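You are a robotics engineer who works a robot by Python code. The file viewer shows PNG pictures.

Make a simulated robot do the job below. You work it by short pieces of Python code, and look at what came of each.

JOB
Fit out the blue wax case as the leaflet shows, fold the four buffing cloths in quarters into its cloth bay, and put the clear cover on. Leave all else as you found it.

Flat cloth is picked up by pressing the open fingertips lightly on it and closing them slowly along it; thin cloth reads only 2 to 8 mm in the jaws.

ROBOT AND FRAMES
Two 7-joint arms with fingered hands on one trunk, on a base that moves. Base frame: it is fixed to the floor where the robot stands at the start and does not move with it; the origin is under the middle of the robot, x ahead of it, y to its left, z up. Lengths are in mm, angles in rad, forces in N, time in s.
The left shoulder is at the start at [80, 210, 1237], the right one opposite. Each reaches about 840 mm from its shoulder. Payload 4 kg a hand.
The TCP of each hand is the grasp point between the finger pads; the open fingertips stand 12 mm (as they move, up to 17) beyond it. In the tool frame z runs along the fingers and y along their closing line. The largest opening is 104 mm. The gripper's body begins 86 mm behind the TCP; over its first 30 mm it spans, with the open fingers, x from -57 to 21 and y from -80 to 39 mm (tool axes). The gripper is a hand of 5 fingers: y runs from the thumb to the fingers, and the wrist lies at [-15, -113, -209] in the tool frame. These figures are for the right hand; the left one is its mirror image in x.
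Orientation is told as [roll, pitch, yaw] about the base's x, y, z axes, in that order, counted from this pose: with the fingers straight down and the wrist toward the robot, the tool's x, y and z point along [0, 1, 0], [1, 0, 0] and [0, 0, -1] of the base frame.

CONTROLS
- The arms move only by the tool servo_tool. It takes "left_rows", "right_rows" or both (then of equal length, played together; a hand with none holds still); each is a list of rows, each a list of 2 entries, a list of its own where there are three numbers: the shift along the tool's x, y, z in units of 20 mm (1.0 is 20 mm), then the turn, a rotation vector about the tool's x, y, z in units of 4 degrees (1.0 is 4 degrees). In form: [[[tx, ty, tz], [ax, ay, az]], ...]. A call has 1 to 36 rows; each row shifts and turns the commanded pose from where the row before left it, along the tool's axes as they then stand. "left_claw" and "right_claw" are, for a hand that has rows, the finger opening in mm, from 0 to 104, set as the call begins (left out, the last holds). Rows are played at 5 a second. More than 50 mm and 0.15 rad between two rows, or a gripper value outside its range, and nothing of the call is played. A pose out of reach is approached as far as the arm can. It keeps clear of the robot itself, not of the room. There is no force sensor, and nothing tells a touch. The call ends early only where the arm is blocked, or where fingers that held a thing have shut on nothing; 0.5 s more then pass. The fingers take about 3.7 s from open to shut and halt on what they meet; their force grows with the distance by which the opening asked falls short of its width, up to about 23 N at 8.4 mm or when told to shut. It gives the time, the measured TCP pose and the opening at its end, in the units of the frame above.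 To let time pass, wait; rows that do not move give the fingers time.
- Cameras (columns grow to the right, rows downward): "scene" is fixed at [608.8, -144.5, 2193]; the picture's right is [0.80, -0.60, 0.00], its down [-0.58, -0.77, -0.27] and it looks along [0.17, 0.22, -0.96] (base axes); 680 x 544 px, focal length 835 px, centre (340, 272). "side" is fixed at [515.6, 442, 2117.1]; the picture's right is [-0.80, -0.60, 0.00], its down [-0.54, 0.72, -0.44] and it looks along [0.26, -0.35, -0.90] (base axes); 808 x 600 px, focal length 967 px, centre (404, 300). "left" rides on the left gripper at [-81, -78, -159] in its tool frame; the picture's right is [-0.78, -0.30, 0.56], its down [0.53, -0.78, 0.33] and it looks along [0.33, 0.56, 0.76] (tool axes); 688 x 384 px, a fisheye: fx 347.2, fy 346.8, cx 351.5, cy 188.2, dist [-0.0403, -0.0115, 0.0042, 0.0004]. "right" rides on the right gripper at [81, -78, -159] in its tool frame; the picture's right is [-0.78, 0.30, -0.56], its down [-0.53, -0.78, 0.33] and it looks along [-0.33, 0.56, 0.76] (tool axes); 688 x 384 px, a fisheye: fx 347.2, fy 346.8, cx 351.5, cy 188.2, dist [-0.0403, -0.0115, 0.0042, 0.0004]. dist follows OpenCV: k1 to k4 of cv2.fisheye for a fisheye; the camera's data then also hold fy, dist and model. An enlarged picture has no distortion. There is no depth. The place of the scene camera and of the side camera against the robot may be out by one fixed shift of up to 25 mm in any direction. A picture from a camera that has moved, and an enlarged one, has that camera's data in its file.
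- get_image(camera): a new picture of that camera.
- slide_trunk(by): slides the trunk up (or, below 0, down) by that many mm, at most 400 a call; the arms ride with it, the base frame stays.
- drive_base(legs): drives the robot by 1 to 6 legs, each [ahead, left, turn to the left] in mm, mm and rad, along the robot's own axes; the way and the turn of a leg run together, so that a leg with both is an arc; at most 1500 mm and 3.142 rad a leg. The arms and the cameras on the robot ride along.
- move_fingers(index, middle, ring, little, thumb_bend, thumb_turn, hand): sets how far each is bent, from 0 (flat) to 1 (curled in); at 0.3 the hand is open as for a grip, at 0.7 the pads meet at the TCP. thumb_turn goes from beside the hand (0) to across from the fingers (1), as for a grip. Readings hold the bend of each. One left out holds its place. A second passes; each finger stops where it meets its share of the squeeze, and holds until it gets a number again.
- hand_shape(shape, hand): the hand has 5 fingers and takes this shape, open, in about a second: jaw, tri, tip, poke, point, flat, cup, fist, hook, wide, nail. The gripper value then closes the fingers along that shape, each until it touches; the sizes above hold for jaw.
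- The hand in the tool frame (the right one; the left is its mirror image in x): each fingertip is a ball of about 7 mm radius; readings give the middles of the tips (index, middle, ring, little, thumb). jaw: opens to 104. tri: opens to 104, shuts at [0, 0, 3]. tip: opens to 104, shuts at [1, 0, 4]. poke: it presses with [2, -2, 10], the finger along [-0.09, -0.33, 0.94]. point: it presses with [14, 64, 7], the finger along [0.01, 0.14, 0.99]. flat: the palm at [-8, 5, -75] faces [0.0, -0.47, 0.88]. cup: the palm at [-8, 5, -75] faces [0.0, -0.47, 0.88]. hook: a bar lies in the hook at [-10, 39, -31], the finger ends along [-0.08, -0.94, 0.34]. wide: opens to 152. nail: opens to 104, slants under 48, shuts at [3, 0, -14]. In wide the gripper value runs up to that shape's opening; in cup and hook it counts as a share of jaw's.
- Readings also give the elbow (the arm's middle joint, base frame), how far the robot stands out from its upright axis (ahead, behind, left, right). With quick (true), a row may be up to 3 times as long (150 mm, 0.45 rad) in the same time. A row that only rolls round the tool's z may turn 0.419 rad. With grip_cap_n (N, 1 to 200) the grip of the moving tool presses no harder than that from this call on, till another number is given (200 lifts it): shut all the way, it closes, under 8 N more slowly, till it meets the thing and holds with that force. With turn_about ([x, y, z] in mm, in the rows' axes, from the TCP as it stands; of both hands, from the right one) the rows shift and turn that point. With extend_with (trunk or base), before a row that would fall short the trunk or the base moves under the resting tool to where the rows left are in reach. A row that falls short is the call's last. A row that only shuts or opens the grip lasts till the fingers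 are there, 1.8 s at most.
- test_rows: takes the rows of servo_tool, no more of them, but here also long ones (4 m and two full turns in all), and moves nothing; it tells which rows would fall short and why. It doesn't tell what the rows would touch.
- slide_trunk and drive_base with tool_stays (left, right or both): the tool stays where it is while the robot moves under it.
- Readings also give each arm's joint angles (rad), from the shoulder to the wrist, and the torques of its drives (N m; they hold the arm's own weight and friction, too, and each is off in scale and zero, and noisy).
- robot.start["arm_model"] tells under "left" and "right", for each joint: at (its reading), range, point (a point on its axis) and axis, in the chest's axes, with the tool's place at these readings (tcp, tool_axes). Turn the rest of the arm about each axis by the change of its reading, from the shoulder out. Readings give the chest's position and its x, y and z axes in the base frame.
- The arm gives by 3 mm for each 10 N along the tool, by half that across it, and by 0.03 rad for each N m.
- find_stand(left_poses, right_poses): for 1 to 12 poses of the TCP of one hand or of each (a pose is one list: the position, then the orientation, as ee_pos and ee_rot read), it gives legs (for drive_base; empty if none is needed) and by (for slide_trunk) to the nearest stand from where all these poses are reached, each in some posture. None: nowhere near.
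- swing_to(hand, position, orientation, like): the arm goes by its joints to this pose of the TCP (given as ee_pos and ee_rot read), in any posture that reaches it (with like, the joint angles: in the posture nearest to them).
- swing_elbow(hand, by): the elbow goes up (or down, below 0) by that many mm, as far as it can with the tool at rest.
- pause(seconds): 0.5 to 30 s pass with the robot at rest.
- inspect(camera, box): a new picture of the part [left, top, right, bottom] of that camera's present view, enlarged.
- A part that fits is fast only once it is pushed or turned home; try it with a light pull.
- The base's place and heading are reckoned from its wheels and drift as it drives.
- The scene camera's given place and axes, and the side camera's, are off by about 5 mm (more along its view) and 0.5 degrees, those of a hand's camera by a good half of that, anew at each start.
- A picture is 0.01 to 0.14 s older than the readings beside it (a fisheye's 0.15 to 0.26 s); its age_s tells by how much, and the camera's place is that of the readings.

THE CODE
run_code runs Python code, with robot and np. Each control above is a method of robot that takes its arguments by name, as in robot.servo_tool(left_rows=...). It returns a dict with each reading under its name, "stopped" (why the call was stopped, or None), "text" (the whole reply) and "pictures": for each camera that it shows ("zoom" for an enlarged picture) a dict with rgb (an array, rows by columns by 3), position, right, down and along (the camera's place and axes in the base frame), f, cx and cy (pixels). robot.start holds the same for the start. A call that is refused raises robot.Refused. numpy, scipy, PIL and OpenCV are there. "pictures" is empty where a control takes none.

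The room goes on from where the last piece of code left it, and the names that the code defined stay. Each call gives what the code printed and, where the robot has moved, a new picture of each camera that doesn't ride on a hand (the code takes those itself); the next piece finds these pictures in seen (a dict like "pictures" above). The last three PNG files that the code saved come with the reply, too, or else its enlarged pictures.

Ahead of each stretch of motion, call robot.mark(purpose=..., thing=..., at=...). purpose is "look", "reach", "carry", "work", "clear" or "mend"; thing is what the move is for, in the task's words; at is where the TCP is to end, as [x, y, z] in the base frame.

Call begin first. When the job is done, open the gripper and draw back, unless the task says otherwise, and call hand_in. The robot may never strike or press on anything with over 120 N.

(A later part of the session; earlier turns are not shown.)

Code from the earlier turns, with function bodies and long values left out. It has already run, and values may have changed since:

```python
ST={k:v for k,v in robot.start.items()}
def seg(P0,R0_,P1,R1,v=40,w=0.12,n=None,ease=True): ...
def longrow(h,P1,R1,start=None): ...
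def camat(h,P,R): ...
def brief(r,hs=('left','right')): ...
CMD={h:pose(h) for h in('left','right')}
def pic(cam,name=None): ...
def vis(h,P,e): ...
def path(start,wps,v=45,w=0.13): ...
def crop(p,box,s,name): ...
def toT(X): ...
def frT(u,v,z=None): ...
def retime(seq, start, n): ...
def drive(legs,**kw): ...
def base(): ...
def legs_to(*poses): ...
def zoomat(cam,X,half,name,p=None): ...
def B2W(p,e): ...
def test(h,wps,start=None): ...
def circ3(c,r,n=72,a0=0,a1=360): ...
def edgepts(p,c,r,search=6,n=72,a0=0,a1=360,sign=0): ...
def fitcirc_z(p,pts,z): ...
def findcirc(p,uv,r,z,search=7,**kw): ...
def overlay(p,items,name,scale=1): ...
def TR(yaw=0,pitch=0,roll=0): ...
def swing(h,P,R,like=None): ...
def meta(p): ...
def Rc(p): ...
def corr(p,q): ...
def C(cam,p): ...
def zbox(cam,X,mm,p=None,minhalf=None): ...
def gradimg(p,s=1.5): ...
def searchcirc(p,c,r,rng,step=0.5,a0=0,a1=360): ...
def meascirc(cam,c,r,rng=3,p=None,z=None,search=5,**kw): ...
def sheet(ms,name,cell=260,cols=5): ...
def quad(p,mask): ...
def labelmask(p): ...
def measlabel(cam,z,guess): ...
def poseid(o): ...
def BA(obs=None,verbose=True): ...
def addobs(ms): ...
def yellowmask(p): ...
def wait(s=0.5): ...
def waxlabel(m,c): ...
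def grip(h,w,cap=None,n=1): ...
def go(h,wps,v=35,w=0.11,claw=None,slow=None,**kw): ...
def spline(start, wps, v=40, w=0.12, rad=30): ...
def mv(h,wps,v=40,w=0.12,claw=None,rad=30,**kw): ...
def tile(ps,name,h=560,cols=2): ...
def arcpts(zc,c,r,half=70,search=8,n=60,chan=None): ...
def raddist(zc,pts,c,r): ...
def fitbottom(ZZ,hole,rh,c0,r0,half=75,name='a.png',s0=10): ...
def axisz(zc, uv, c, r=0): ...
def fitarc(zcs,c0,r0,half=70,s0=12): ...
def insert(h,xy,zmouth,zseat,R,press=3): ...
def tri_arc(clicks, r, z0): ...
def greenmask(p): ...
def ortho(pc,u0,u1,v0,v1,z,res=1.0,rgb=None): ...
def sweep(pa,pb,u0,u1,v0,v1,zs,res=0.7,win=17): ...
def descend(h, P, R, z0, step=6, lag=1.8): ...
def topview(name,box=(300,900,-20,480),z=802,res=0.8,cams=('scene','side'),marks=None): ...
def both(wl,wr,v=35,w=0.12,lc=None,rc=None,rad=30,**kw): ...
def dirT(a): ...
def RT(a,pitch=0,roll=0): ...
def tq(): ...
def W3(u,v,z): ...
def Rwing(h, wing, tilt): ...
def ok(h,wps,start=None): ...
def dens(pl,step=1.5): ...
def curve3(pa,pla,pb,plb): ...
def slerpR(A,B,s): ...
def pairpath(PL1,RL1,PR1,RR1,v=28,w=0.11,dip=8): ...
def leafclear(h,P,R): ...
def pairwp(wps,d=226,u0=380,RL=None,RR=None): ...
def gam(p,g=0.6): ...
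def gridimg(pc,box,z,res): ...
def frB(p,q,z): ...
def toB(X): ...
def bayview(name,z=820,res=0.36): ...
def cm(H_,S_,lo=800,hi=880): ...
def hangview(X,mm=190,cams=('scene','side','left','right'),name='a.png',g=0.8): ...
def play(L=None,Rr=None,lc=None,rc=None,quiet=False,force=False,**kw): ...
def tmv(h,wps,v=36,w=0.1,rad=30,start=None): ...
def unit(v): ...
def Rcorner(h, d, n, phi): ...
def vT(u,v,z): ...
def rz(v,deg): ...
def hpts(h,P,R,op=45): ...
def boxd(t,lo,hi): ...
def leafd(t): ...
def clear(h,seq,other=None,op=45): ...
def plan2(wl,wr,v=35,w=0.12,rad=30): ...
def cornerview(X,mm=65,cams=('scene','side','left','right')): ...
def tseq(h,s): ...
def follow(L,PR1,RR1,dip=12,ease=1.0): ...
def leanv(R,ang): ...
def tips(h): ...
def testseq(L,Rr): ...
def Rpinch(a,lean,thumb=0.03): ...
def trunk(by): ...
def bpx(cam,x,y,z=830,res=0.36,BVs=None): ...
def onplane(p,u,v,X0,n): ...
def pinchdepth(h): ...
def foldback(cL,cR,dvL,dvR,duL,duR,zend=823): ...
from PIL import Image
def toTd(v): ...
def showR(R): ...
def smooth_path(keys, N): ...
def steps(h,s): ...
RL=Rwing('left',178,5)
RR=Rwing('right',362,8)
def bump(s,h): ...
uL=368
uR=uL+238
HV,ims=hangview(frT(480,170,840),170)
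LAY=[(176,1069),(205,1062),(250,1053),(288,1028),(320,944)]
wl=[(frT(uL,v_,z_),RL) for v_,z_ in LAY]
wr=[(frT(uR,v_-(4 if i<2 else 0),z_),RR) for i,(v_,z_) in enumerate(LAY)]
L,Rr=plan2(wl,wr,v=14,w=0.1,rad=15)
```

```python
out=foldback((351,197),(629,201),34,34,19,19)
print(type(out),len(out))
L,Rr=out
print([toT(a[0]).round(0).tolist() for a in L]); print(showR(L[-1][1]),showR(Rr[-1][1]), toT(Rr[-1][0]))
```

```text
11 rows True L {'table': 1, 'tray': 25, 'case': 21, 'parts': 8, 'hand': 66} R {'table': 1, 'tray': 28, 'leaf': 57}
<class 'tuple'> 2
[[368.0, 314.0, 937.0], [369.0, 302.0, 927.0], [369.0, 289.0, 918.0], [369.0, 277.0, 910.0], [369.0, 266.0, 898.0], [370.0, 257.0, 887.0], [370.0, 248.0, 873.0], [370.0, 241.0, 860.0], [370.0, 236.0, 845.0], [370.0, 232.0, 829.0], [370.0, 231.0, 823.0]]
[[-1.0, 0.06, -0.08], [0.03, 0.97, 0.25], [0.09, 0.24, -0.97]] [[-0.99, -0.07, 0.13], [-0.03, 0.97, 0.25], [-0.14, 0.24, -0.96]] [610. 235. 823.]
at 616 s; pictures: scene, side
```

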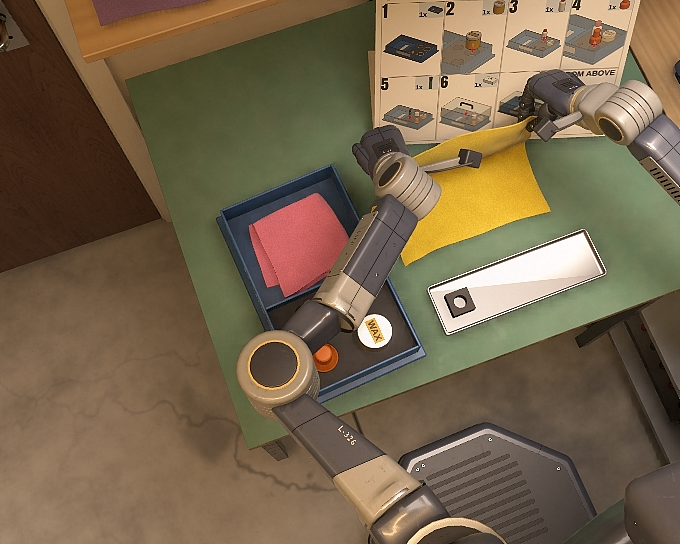

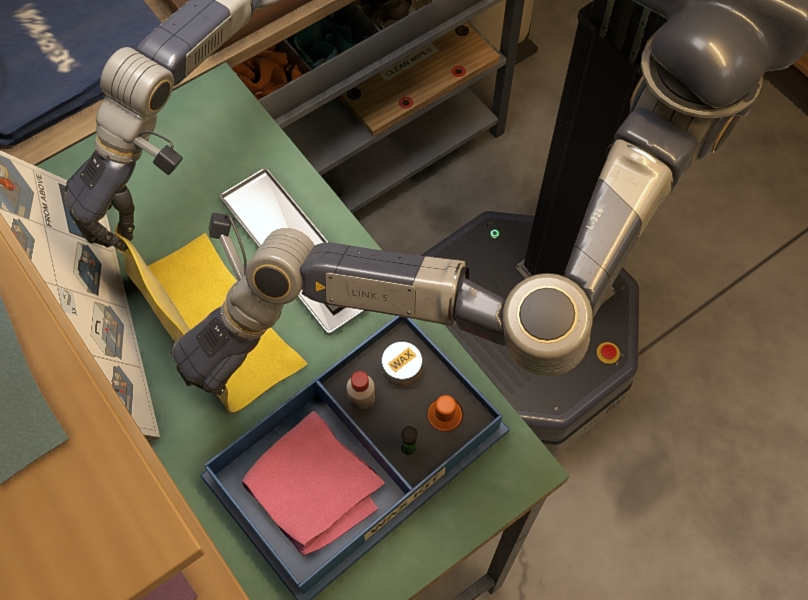

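```python
robot.mark(purpose="work",thing="yellow buffing cloth, first fold",at=[float(x) for x in L[-1][0]])
r=play(L,Rr)
wait(0.5)
topview('a.png',box=(280,700,130,400),z=809,res=0.6)
CVL=cornerview(frT(365,225,815),55)
```

```text
t 619.0 stopped: None
  left [950.  133.3 822.1] [-0.082, -0.25, 1.246] grip 0.0
  right [1181.9   69.1  822.4] [0.127, -0.244, 1.316] grip 0.0
at 620 s; pictures: scene, side, a.png, b.png
```

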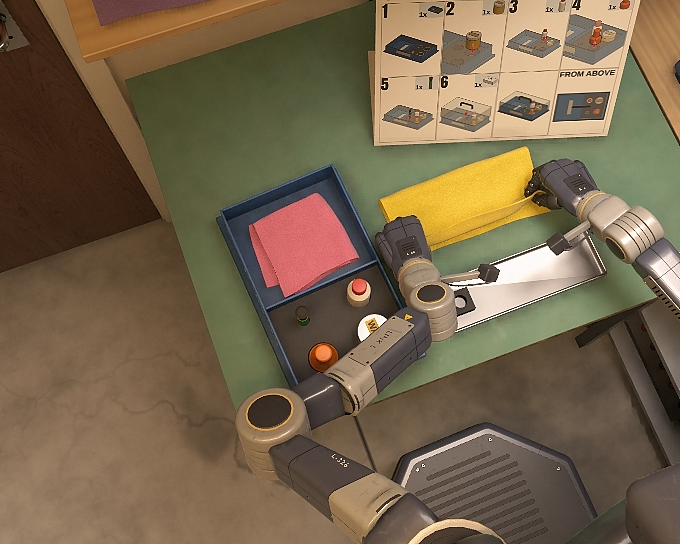

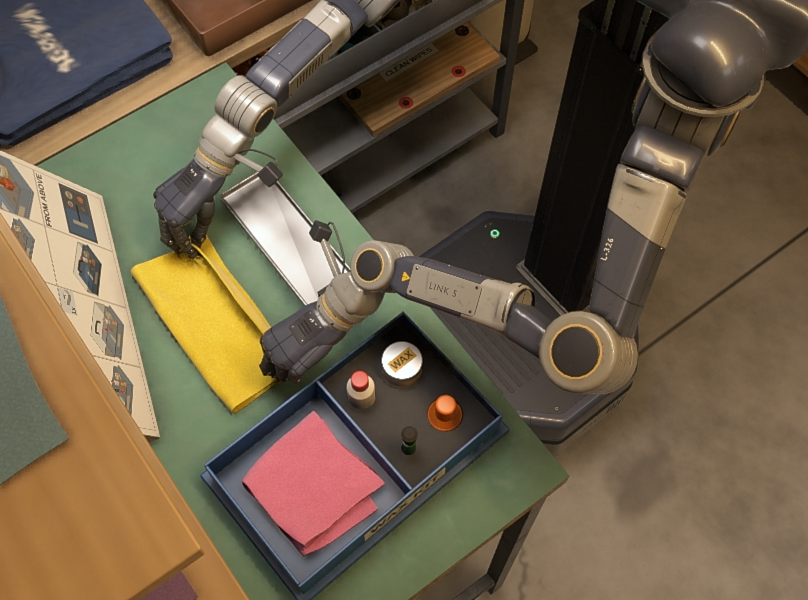

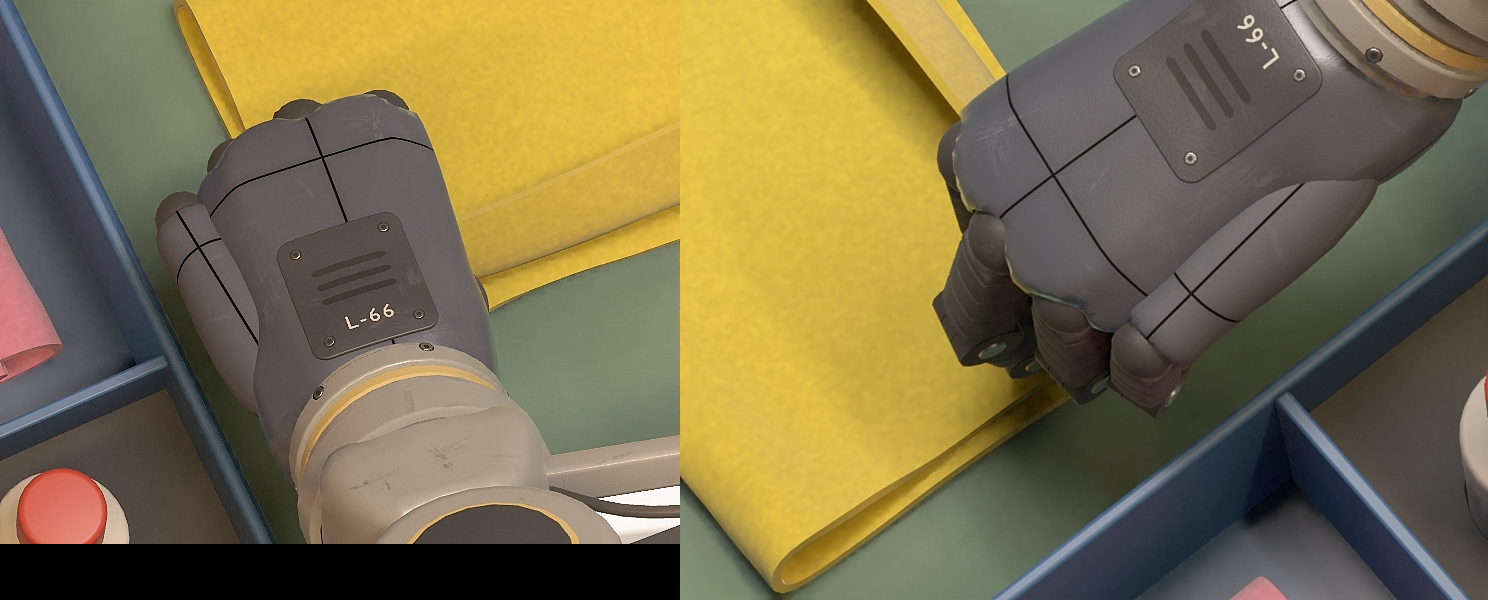

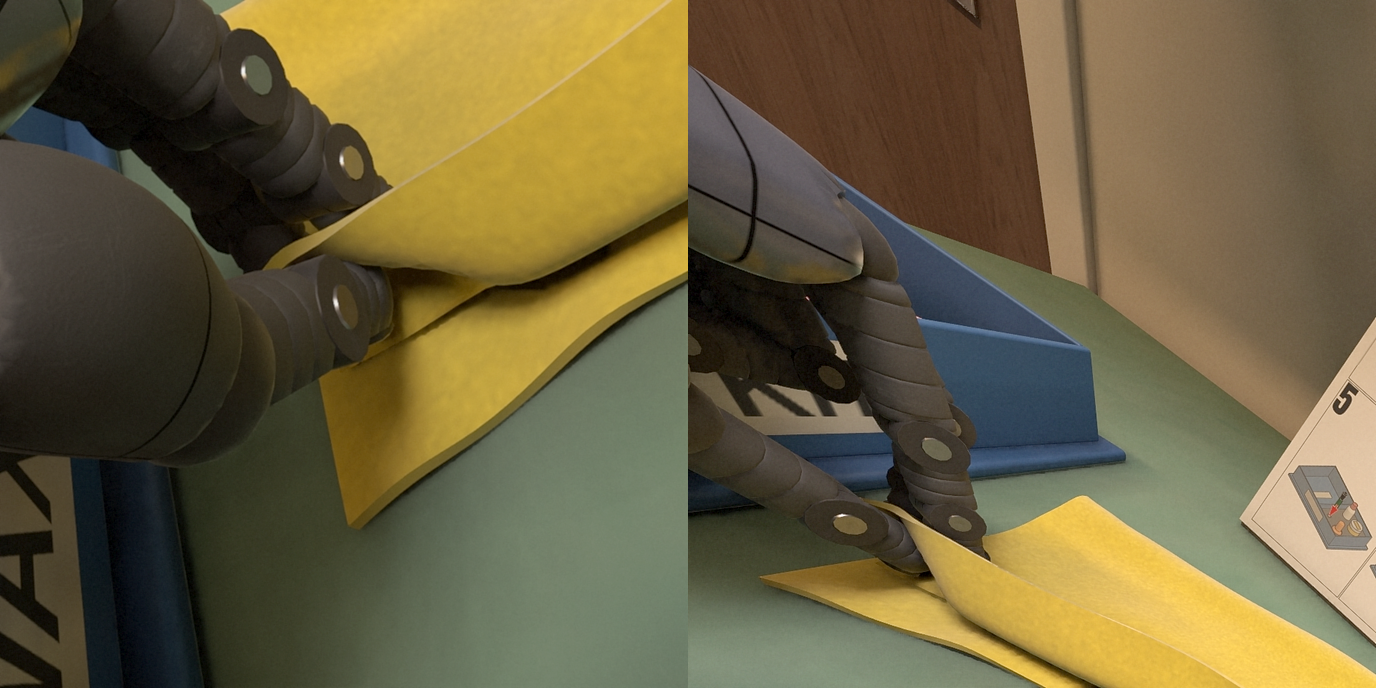

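```python
topview('c.png',box=(300,680,150,380),z=809,res=0.55,cams=('scene','side'))
topview('a.png',box=(300,680,150,380),z=809,res=0.55,cams=('left','right'))
```

```text
at 620 s; pictures: c.png, a.png
```

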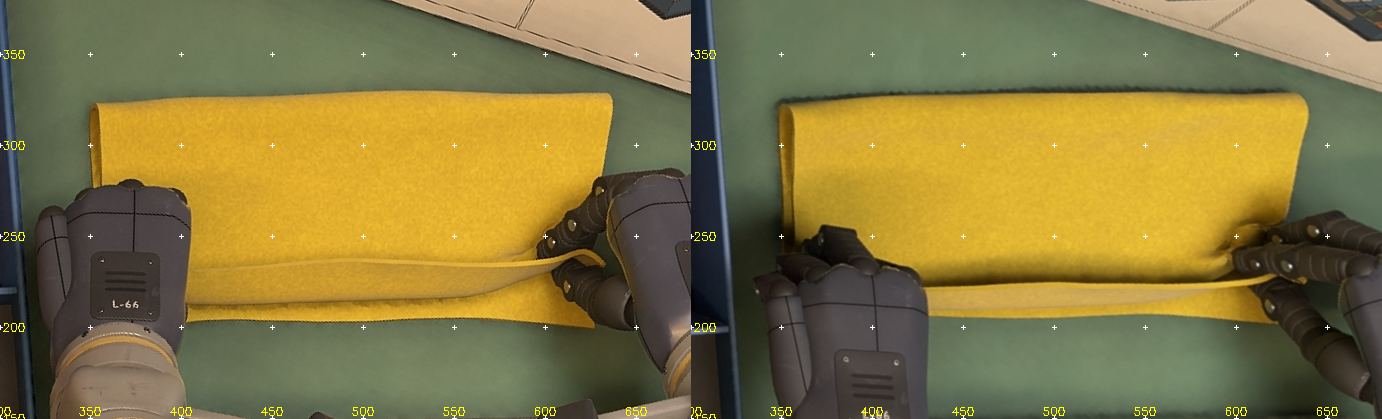

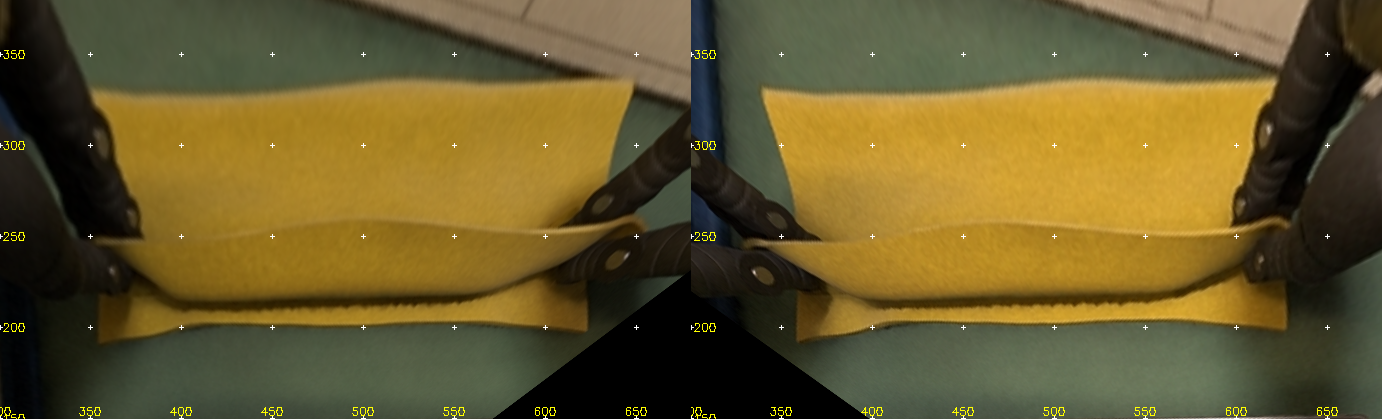

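```python
PL0,RLf=CMD['left']; PR0,RRf=CMD['right']
L,Rr=plan2([(frT(369,222,828),RLf),(frT(368,211,824),RLf)],[(frT(610,227,828),RRf),(frT(611,217,824),RRf)],v=8,rad=4)
robot.mark(purpose="work",thing="yellow buffing cloth, first fold",at=[float(x) for x in L[-1][0]])
r=play(L,Rr)
topview('c.png',box=(300,680,150,380),z=809,res=0.55,cams=('scene','side'))
topview('a.png',box=(300,680,150,380),z=809,res=0.55,cams=('left','right'))
```

```text
4 rows True L {'table': 2, 'tray': 9, 'case': 20, 'parts': 5, 'hand': 69} R {'table': 2, 'tray': 12, 'leaf': 78}
t 620.6 stopped: None
  left [941.9 114.9 824. ] [-0.082, -0.25, 1.246] grip 0.0
  right [1178.2   51.3  822.9] [0.128, -0.244, 1.316] grip 0.0
at 621 s; pictures: scene, side, c.png, a.png
```

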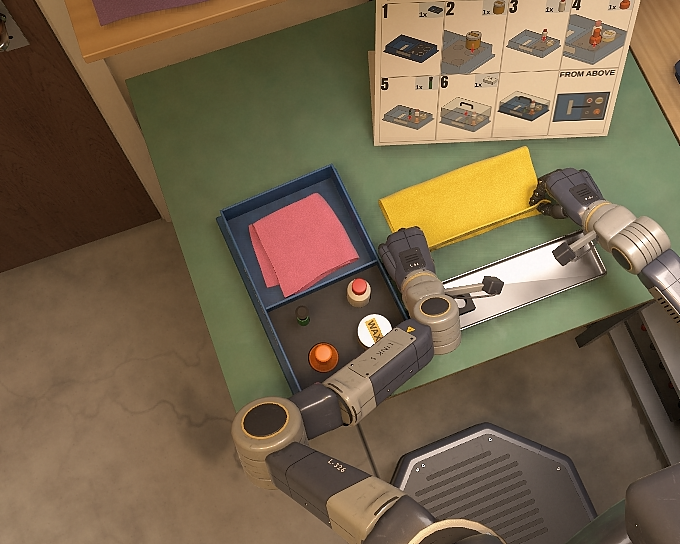

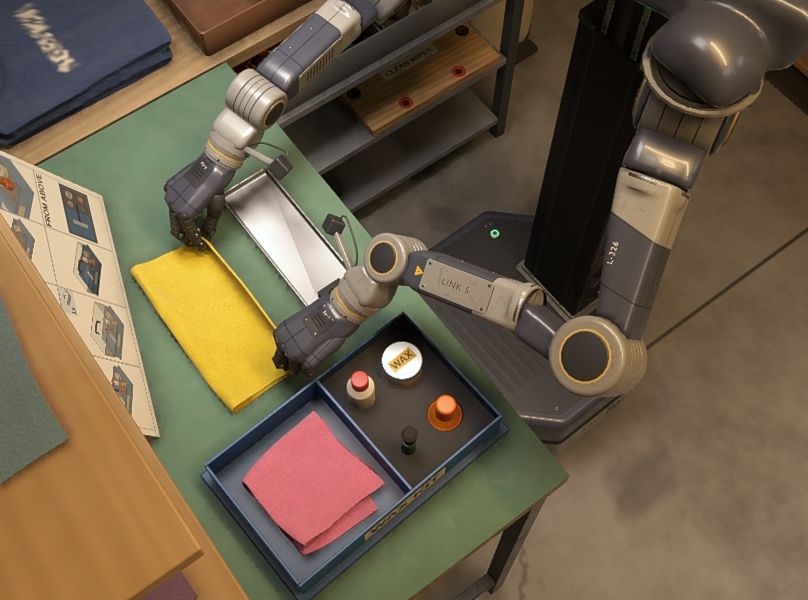

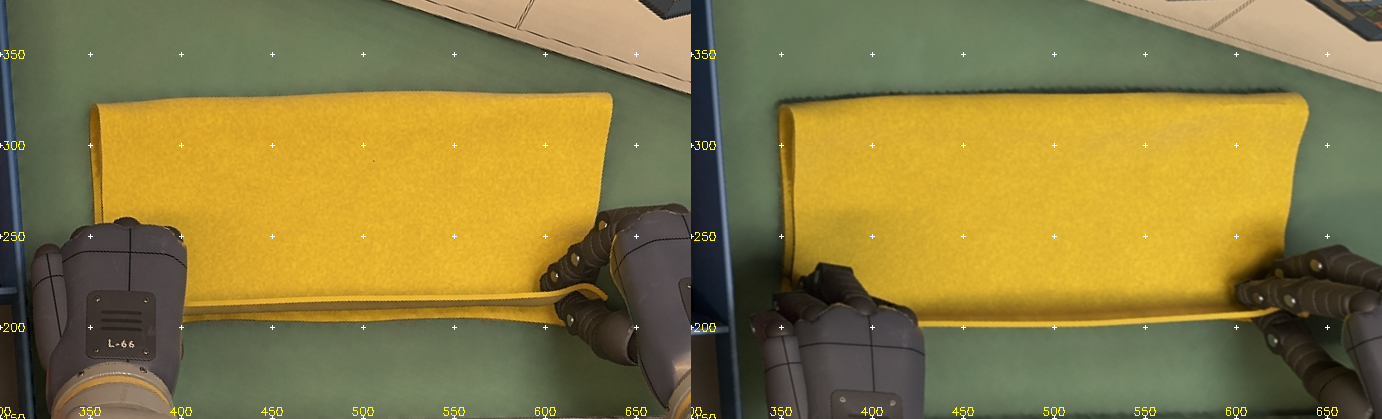

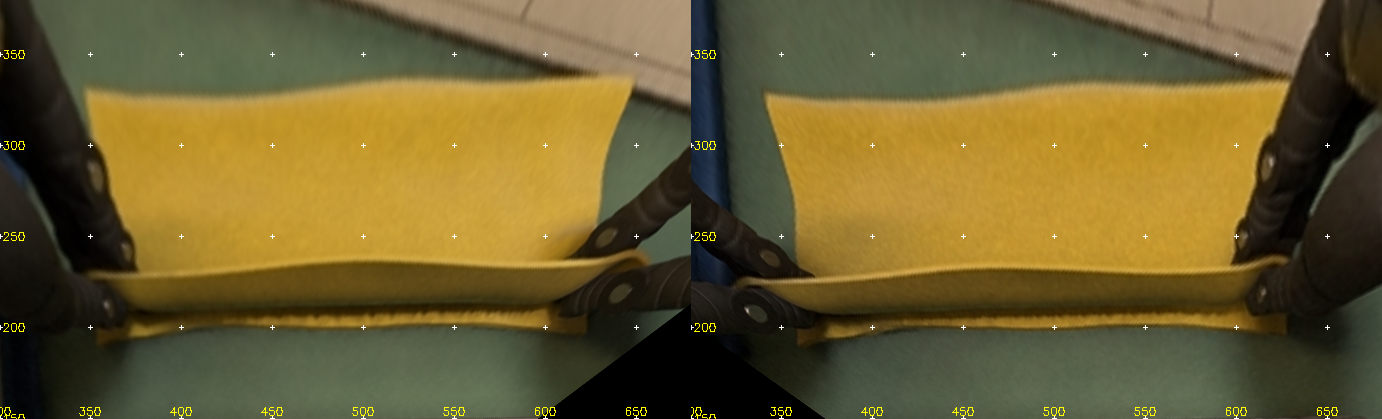

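```python
wl=[(frT(368,236,866),slerpR(RLf,RL,0.2)),(frT(369,282,920),slerpR(RLf,RL,0.7)),(frT(369,330,937),RL)]
wr=[(frT(610,241,866),slerpR(RRf,RR,0.2)),(frT(608,286,919),slerpR(RRf,RR,0.7)),(frT(608,334,934),RR)]
L,Rr=plan2(wl,wr,v=18,w=0.1,rad=15)
if testseq(L,Rr):
    robot.mark(purpose="mend",thing="yellow buffing cloth, first fold",at=[float(x) for x in L[-1][0]])
    r=play(L,Rr)
    topview('c.png',box=(300,680,150,400),z=809,res=0.55,cams=('scene','side'))
```

```text
11 rows True L {'table': 11, 'tray': 19, 'case': 28, 'parts': 11, 'leaf': 109, 'hand': 67} R {'table': 11, 'tray': 22, 'leaf': 39}
t 623.4 stopped: None
  left [977.3 228.2 937.1] [-0.086, -0.005, 1.25] grip 0.0
  right [1208.1  165.4  933.5] [0.141, 0.004, 1.319] grip 0.0
at 624 s; pictures: scene, side, c.png
```

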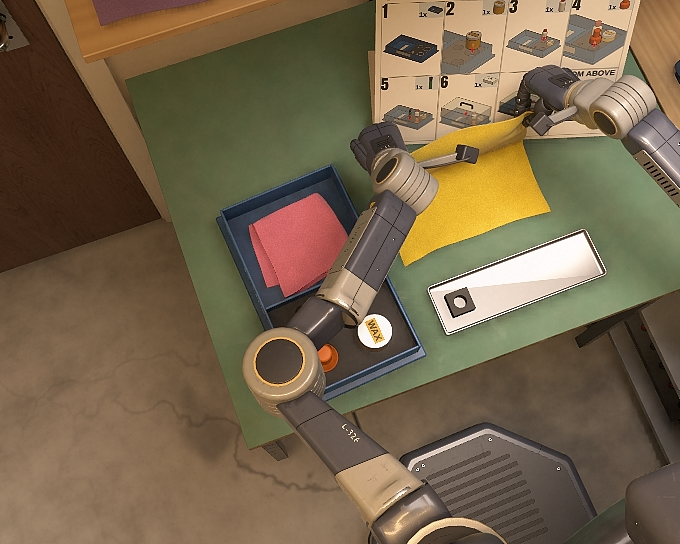

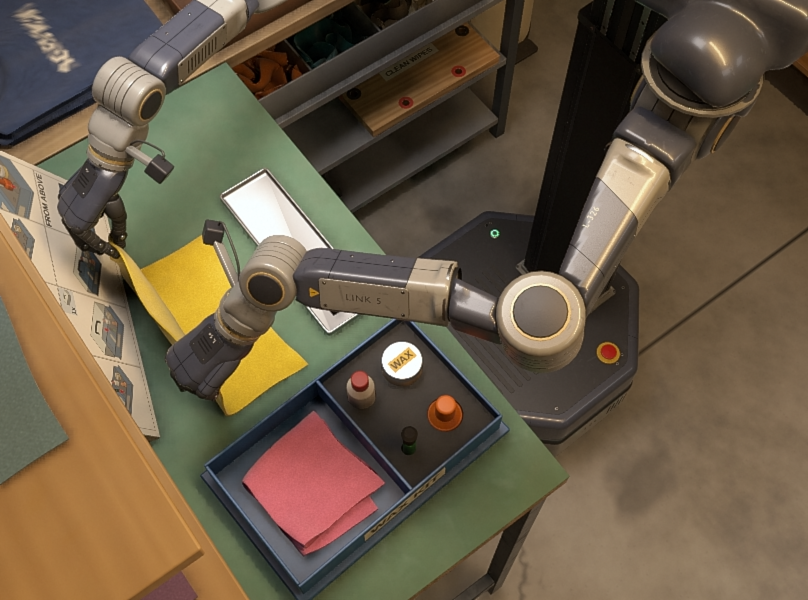

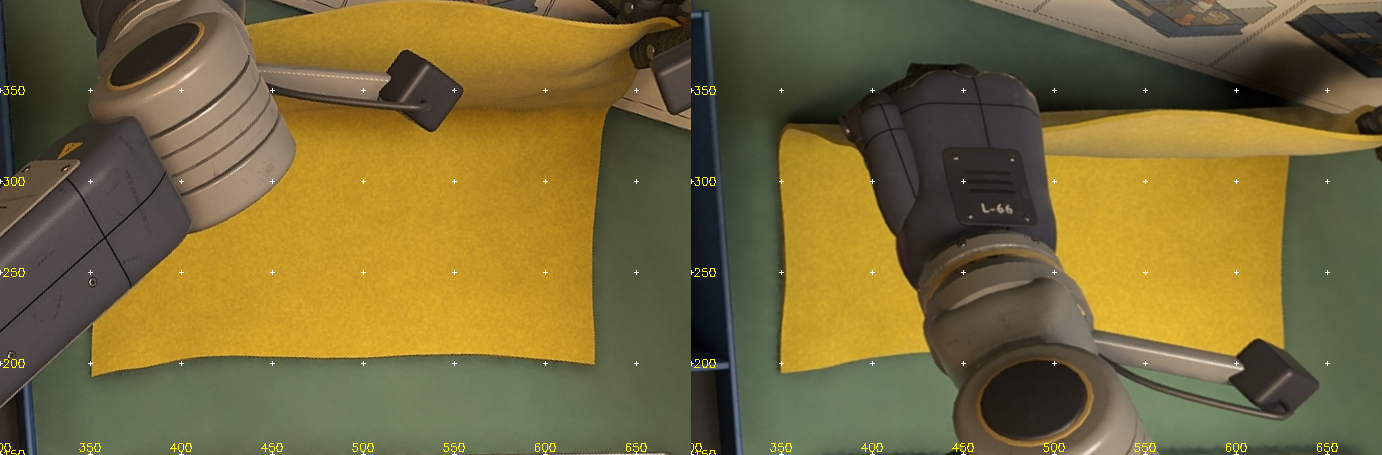

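```python
L,Rr=foldback((351,197),(629,201),24,30,17,19)
robot.mark(purpose="work",thing="yellow buffing cloth, first fold",at=[float(x) for x in L[-1][0]])
r=play(L,Rr)
topview('c.png',box=(300,680,150,380),z=809,res=0.55,cams=('scene','side'))
topview('a.png',box=(300,680,150,380),z=809,res=0.55,cams=('left','right'))
```

```text
12 rows True L {'table': 1, 'tray': 16, 'case': 19, 'parts': 6, 'leaf': 115, 'hand': 67} R {'table': 1, 'tray': 24, 'leaf': 45}
t 626.6 stopped: None
  left [945.5 124.1 822.7] [-0.077, -0.244, 1.244] grip 0.0
  right [1181.4   64.7  821.9] [0.133, -0.246, 1.318] grip 0.0
at 627 s; pictures: scene, side, c.png, a.png
```

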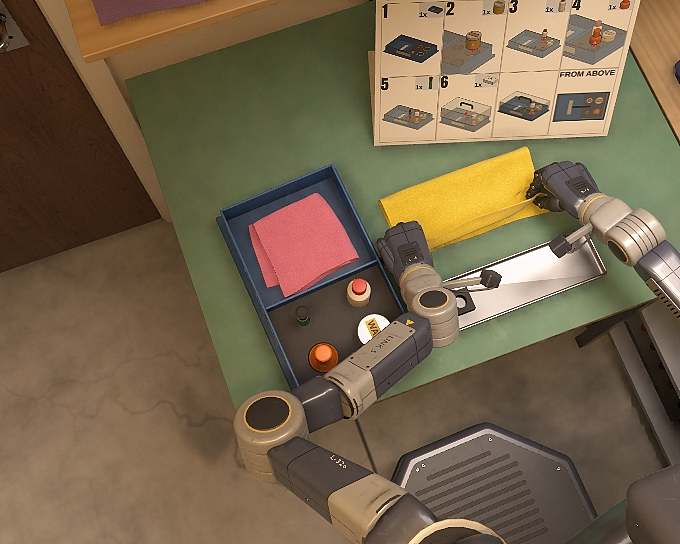

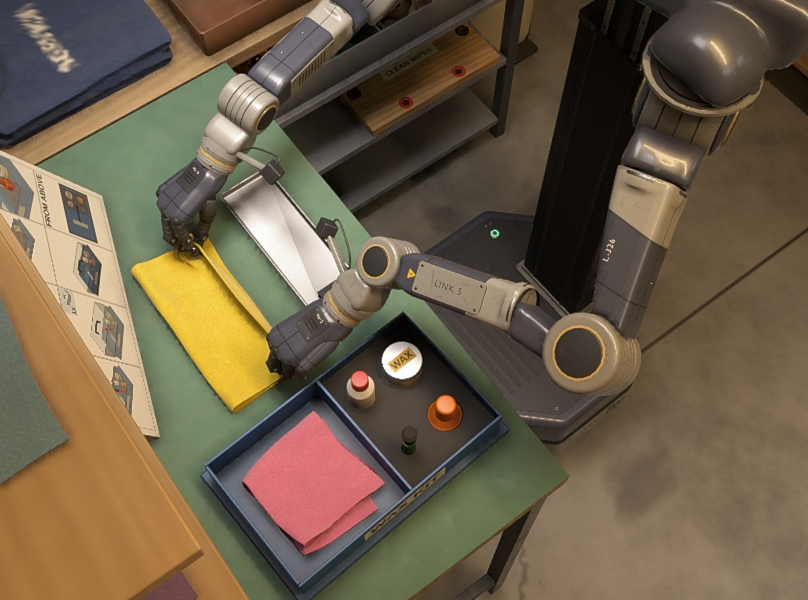

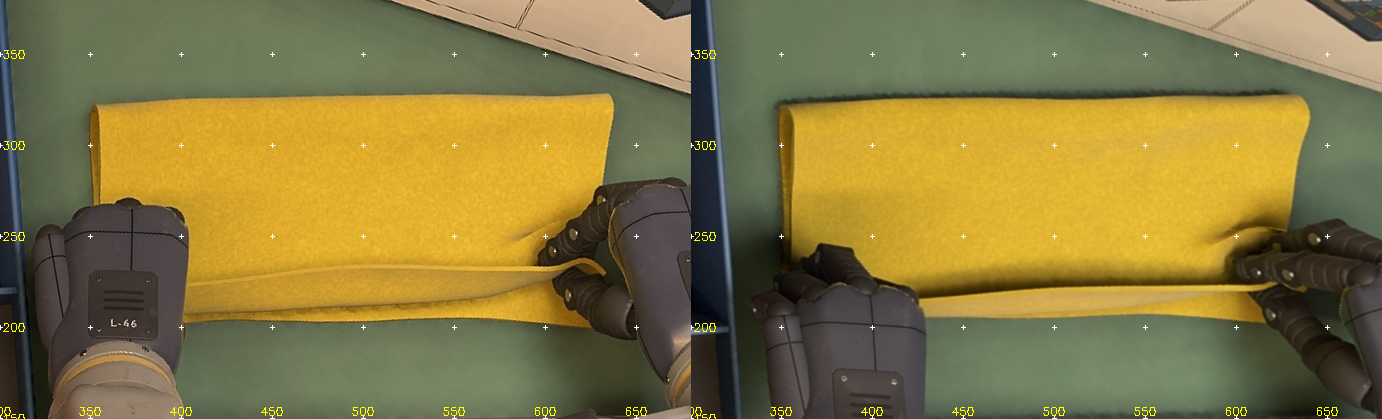

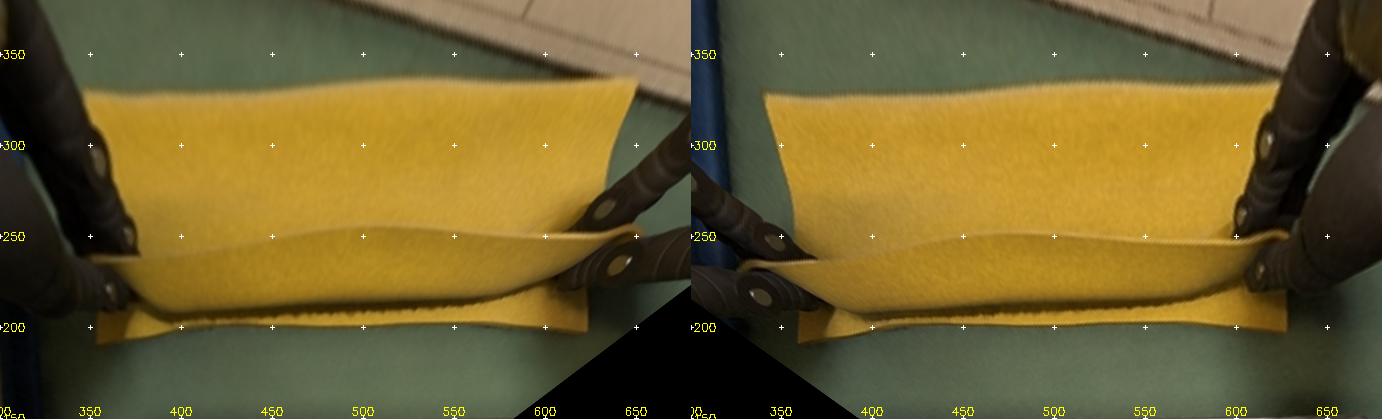

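```python
PL0,RLf=CMD['left']; PR0,RRf=CMD['right']
L,Rr=plan2([(frT(368,212,825),RLf)],[(frT(610,225,827),RRf),(frT(611,218,825),RRf)],v=8,rad=4)
robot.mark(purpose="work",thing="yellow buffing cloth, first fold",at=[float(x) for x in L[-1][0]])
r=play(L,Rr)
robot.mark(purpose="clear",thing="yellow buffing cloth",at=[float(x) for x in L[-1][0]])
r=play([CMD['left']]*3,[CMD['right']]*3,lc=28,rc=28)
wait(0.5)
topview('c.png',box=(300,680,150,380),z=809,res=0.55,cams=('scene','side'))
pl=zbox('left',frT(362,208,825),45); pr=zbox('right',frT(617,214,825),45)
print(type(pl))
```

```text
3 rows True L {'table': 2, 'tray': 11, 'case': 20, 'parts': 6, 'hand': 71} R {'table': 3, 'tray': 14, 'leaf': 82}
t 627.6 stopped: None
  left [942.5 115.8 824.4] [-0.075, -0.246, 1.246] grip 0.0
  right [1178.5   52.7  824. ] [0.133, -0.244, 1.316] grip 0.0
t 629.1 stopped: None
  left [942.6 115.7 824.5] [-0.075, -0.246, 1.246] grip 28.6
  right [1178.6   52.7  824.5] [0.133, -0.244, 1.316] grip 27.9
<class 'dict'>
at 630 s; pictures: scene, side, c.png
```

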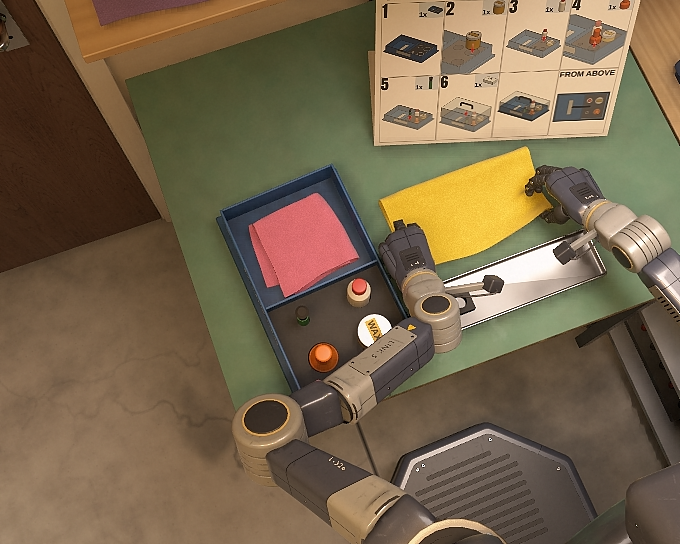

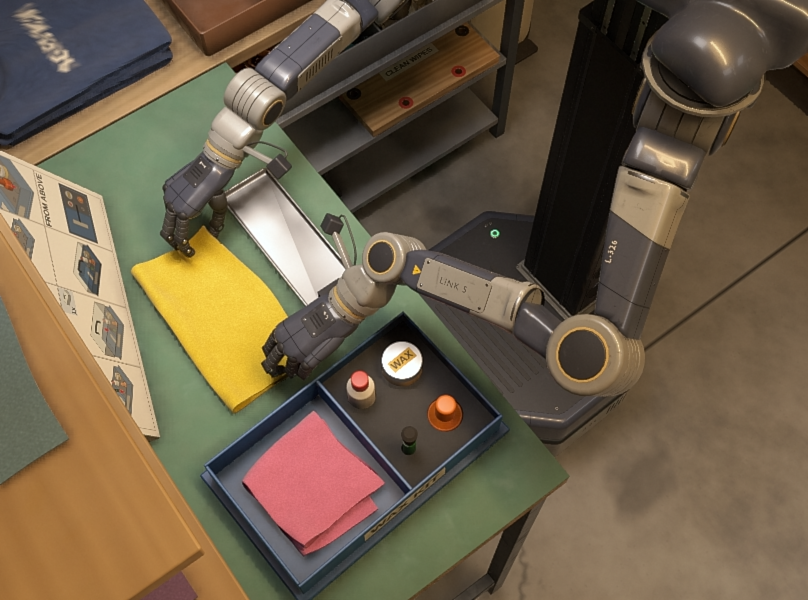

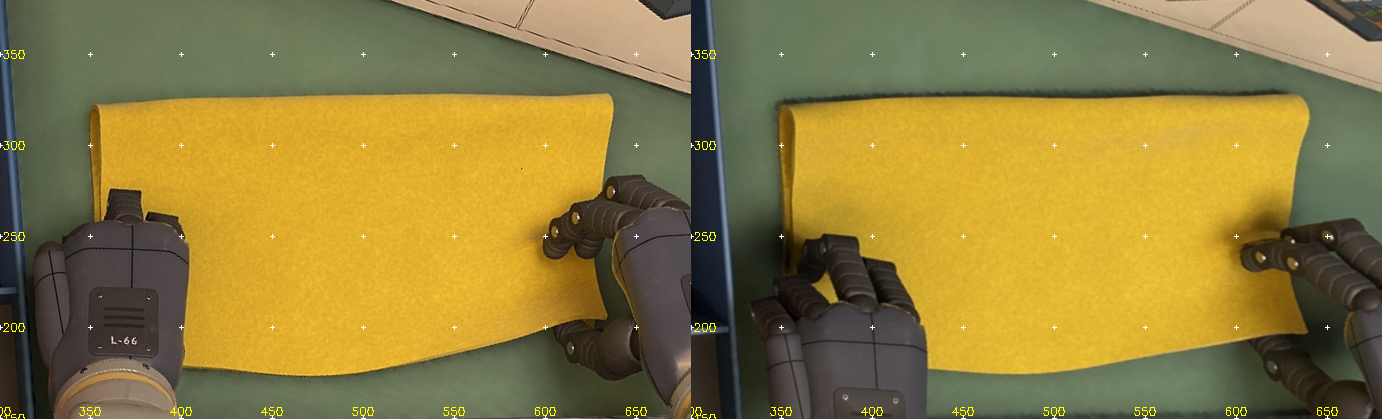

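```python
Image.fromarray(np.hstack([pl['rgb'],pr['rgb']])).save('a.png')
topview('b.png',box=(300,680,150,380),z=809,res=0.55,cams=('left','right'))
```

```text
at 630 s; pictures: a.png, b.png
```

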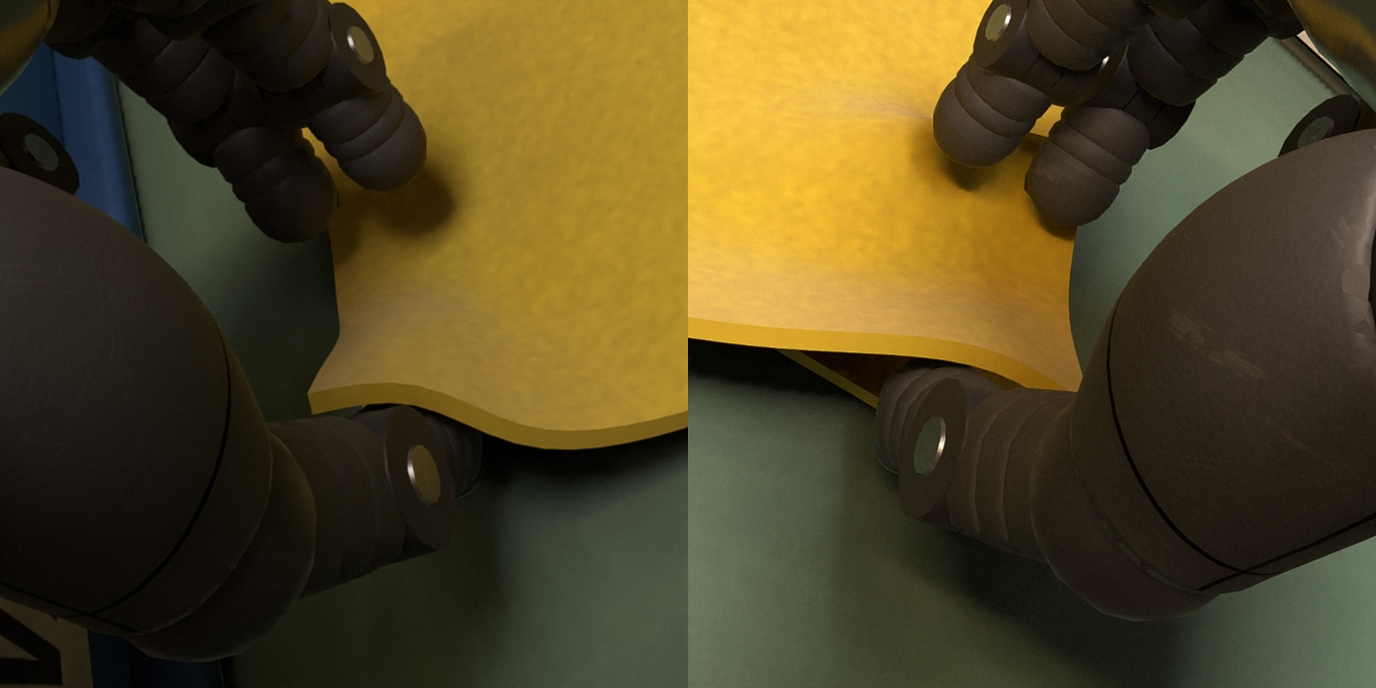

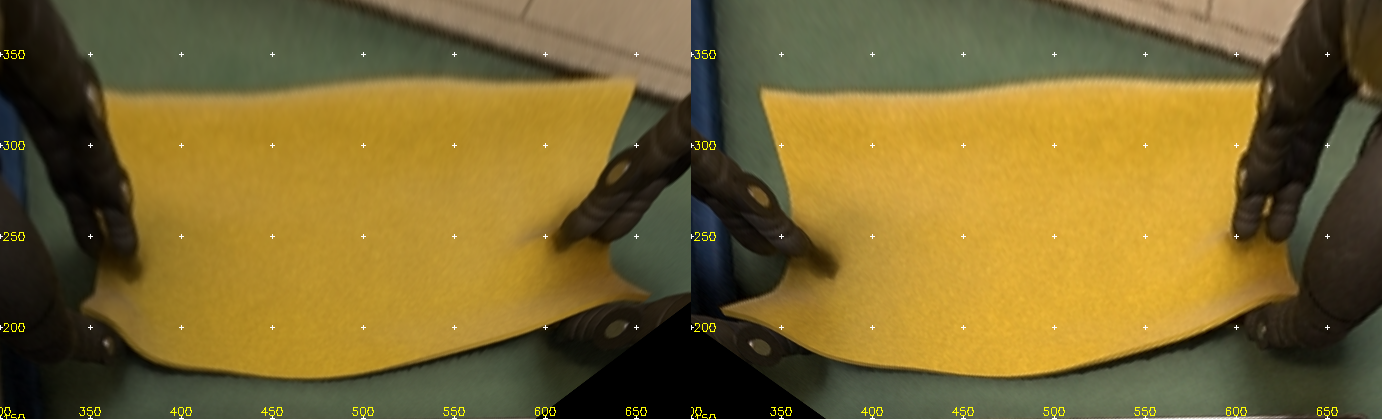

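```python
robot.mark(purpose="mend",thing="yellow buffing cloth, first fold",at=[float(x) for x in CMD['left'][0]])
r=play([CMD['left']]*5,[CMD['right']]*5,lc=0,rc=0,grip_cap_n=10)
wait(0.5)
pl=zbox('left',frT(362,208,825),45); pr=zbox('right',frT(617,214,825),45)
Image.fromarray(np.hstack([pl['rgb'],pr['rgb']])).save('a.png')
topview('c.png',box=(300,680,150,380),z=809,res=0.55,cams=('scene','side'))
print(ST['left_fingertips'],ST['right_fingertips'])
```

```text
t 632.7 stopped: None
  left [942.6 115.7 824.5] [-0.075, -0.246, 1.246] grip 0.0
  right [1178.5   52.6  824.5] [0.133, -0.244, 1.316] grip 0.0
[[-10.6, 1.8, 4.3], [6.8, 2.6, 4.2], [24.9, -4.7, -64.1], [37.7, -4.5, -69.5], [-0.1, -10.8, 4.2]] [[9.0, 3.2, 3.8], [-6.2, 3.9, 5.9], [-25.8, -5.3, -65.0], [-37.0, -5.6, -71.0], [0.9, -8.7, 4.9]]
at 633 s; pictures: scene, side, a.png, c.png
```

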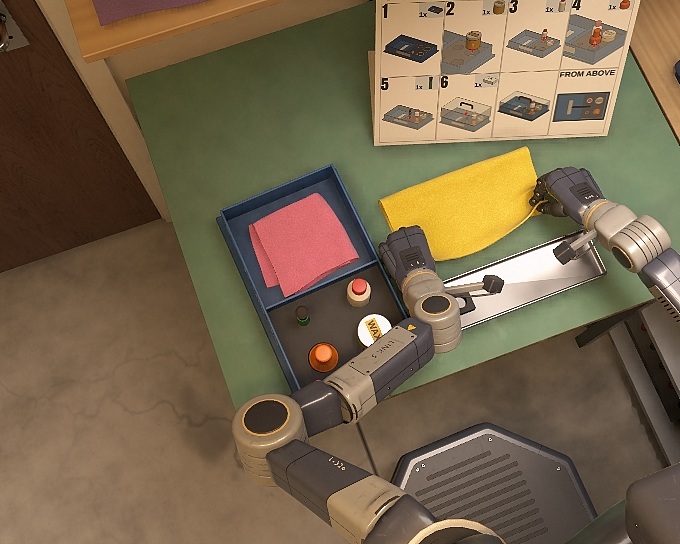

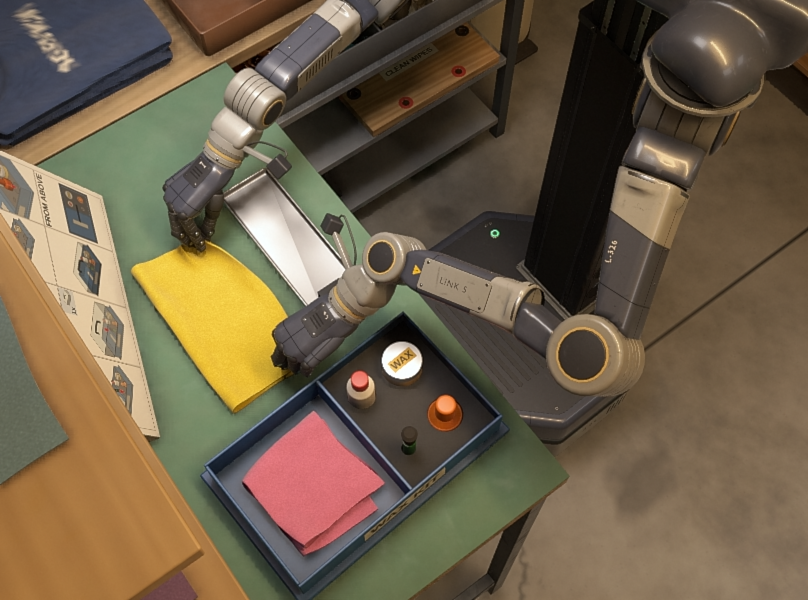

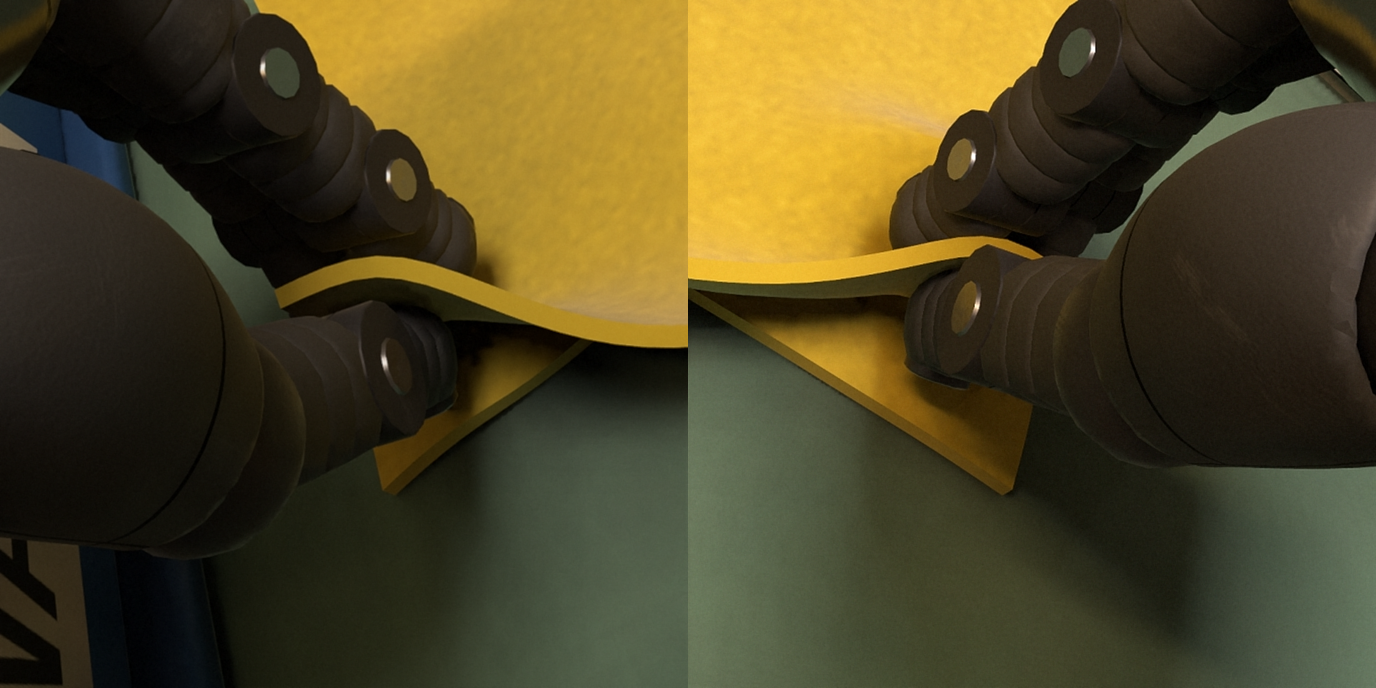

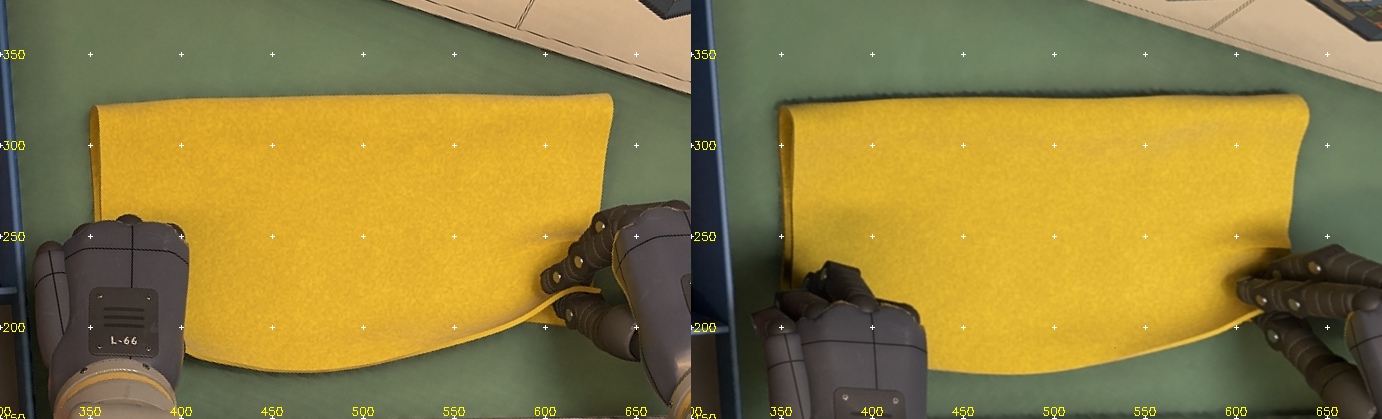

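```python
wl=[(frT(368,236,866),slerpR(RLf,RL,0.2)),(frT(368,285,920),slerpR(RLf,RL,0.7)),(frT(368,325,938),RL),(frT(368,338,932),RL)]
wr=[(frT(610,241,866),slerpR(RRf,RR,0.2)),(frT(609,289,920),slerpR(RRf,RR,0.7)),(frT(609,328,938),RR),(frT(609,339,932),RR)]
L,Rr=plan2(wl,wr,v=17,w=0.1,rad=12)
if testseq(L,Rr):
    robot.mark(purpose="mend",thing="yellow buffing cloth, first fold",at=[float(x) for x in L[-1][0]])
    r=play(L,Rr)
    topview('c.png',box=(300,680,150,400),z=809,res=0.55,cams=('scene','side'))
    topview('b.png',box=(300,680,150,400),z=809,res=0.55,cams=('left','right'))
```

```text
12 rows True L {'table': 11, 'tray': 19, 'case': 27, 'parts': 10, 'leaf': 100, 'hand': 69} R {'table': 11, 'tray': 22, 'leaf': 34}
t 636.1 stopped: None
  left [977.7 236.6 931.6] [-0.089, 0.002, 1.248] grip 0.0
  right [1210.8  169.2  931.9] [0.14, 0.002, 1.319] grip 0.0
at 637 s; pictures: scene, side, c.png, b.png
```

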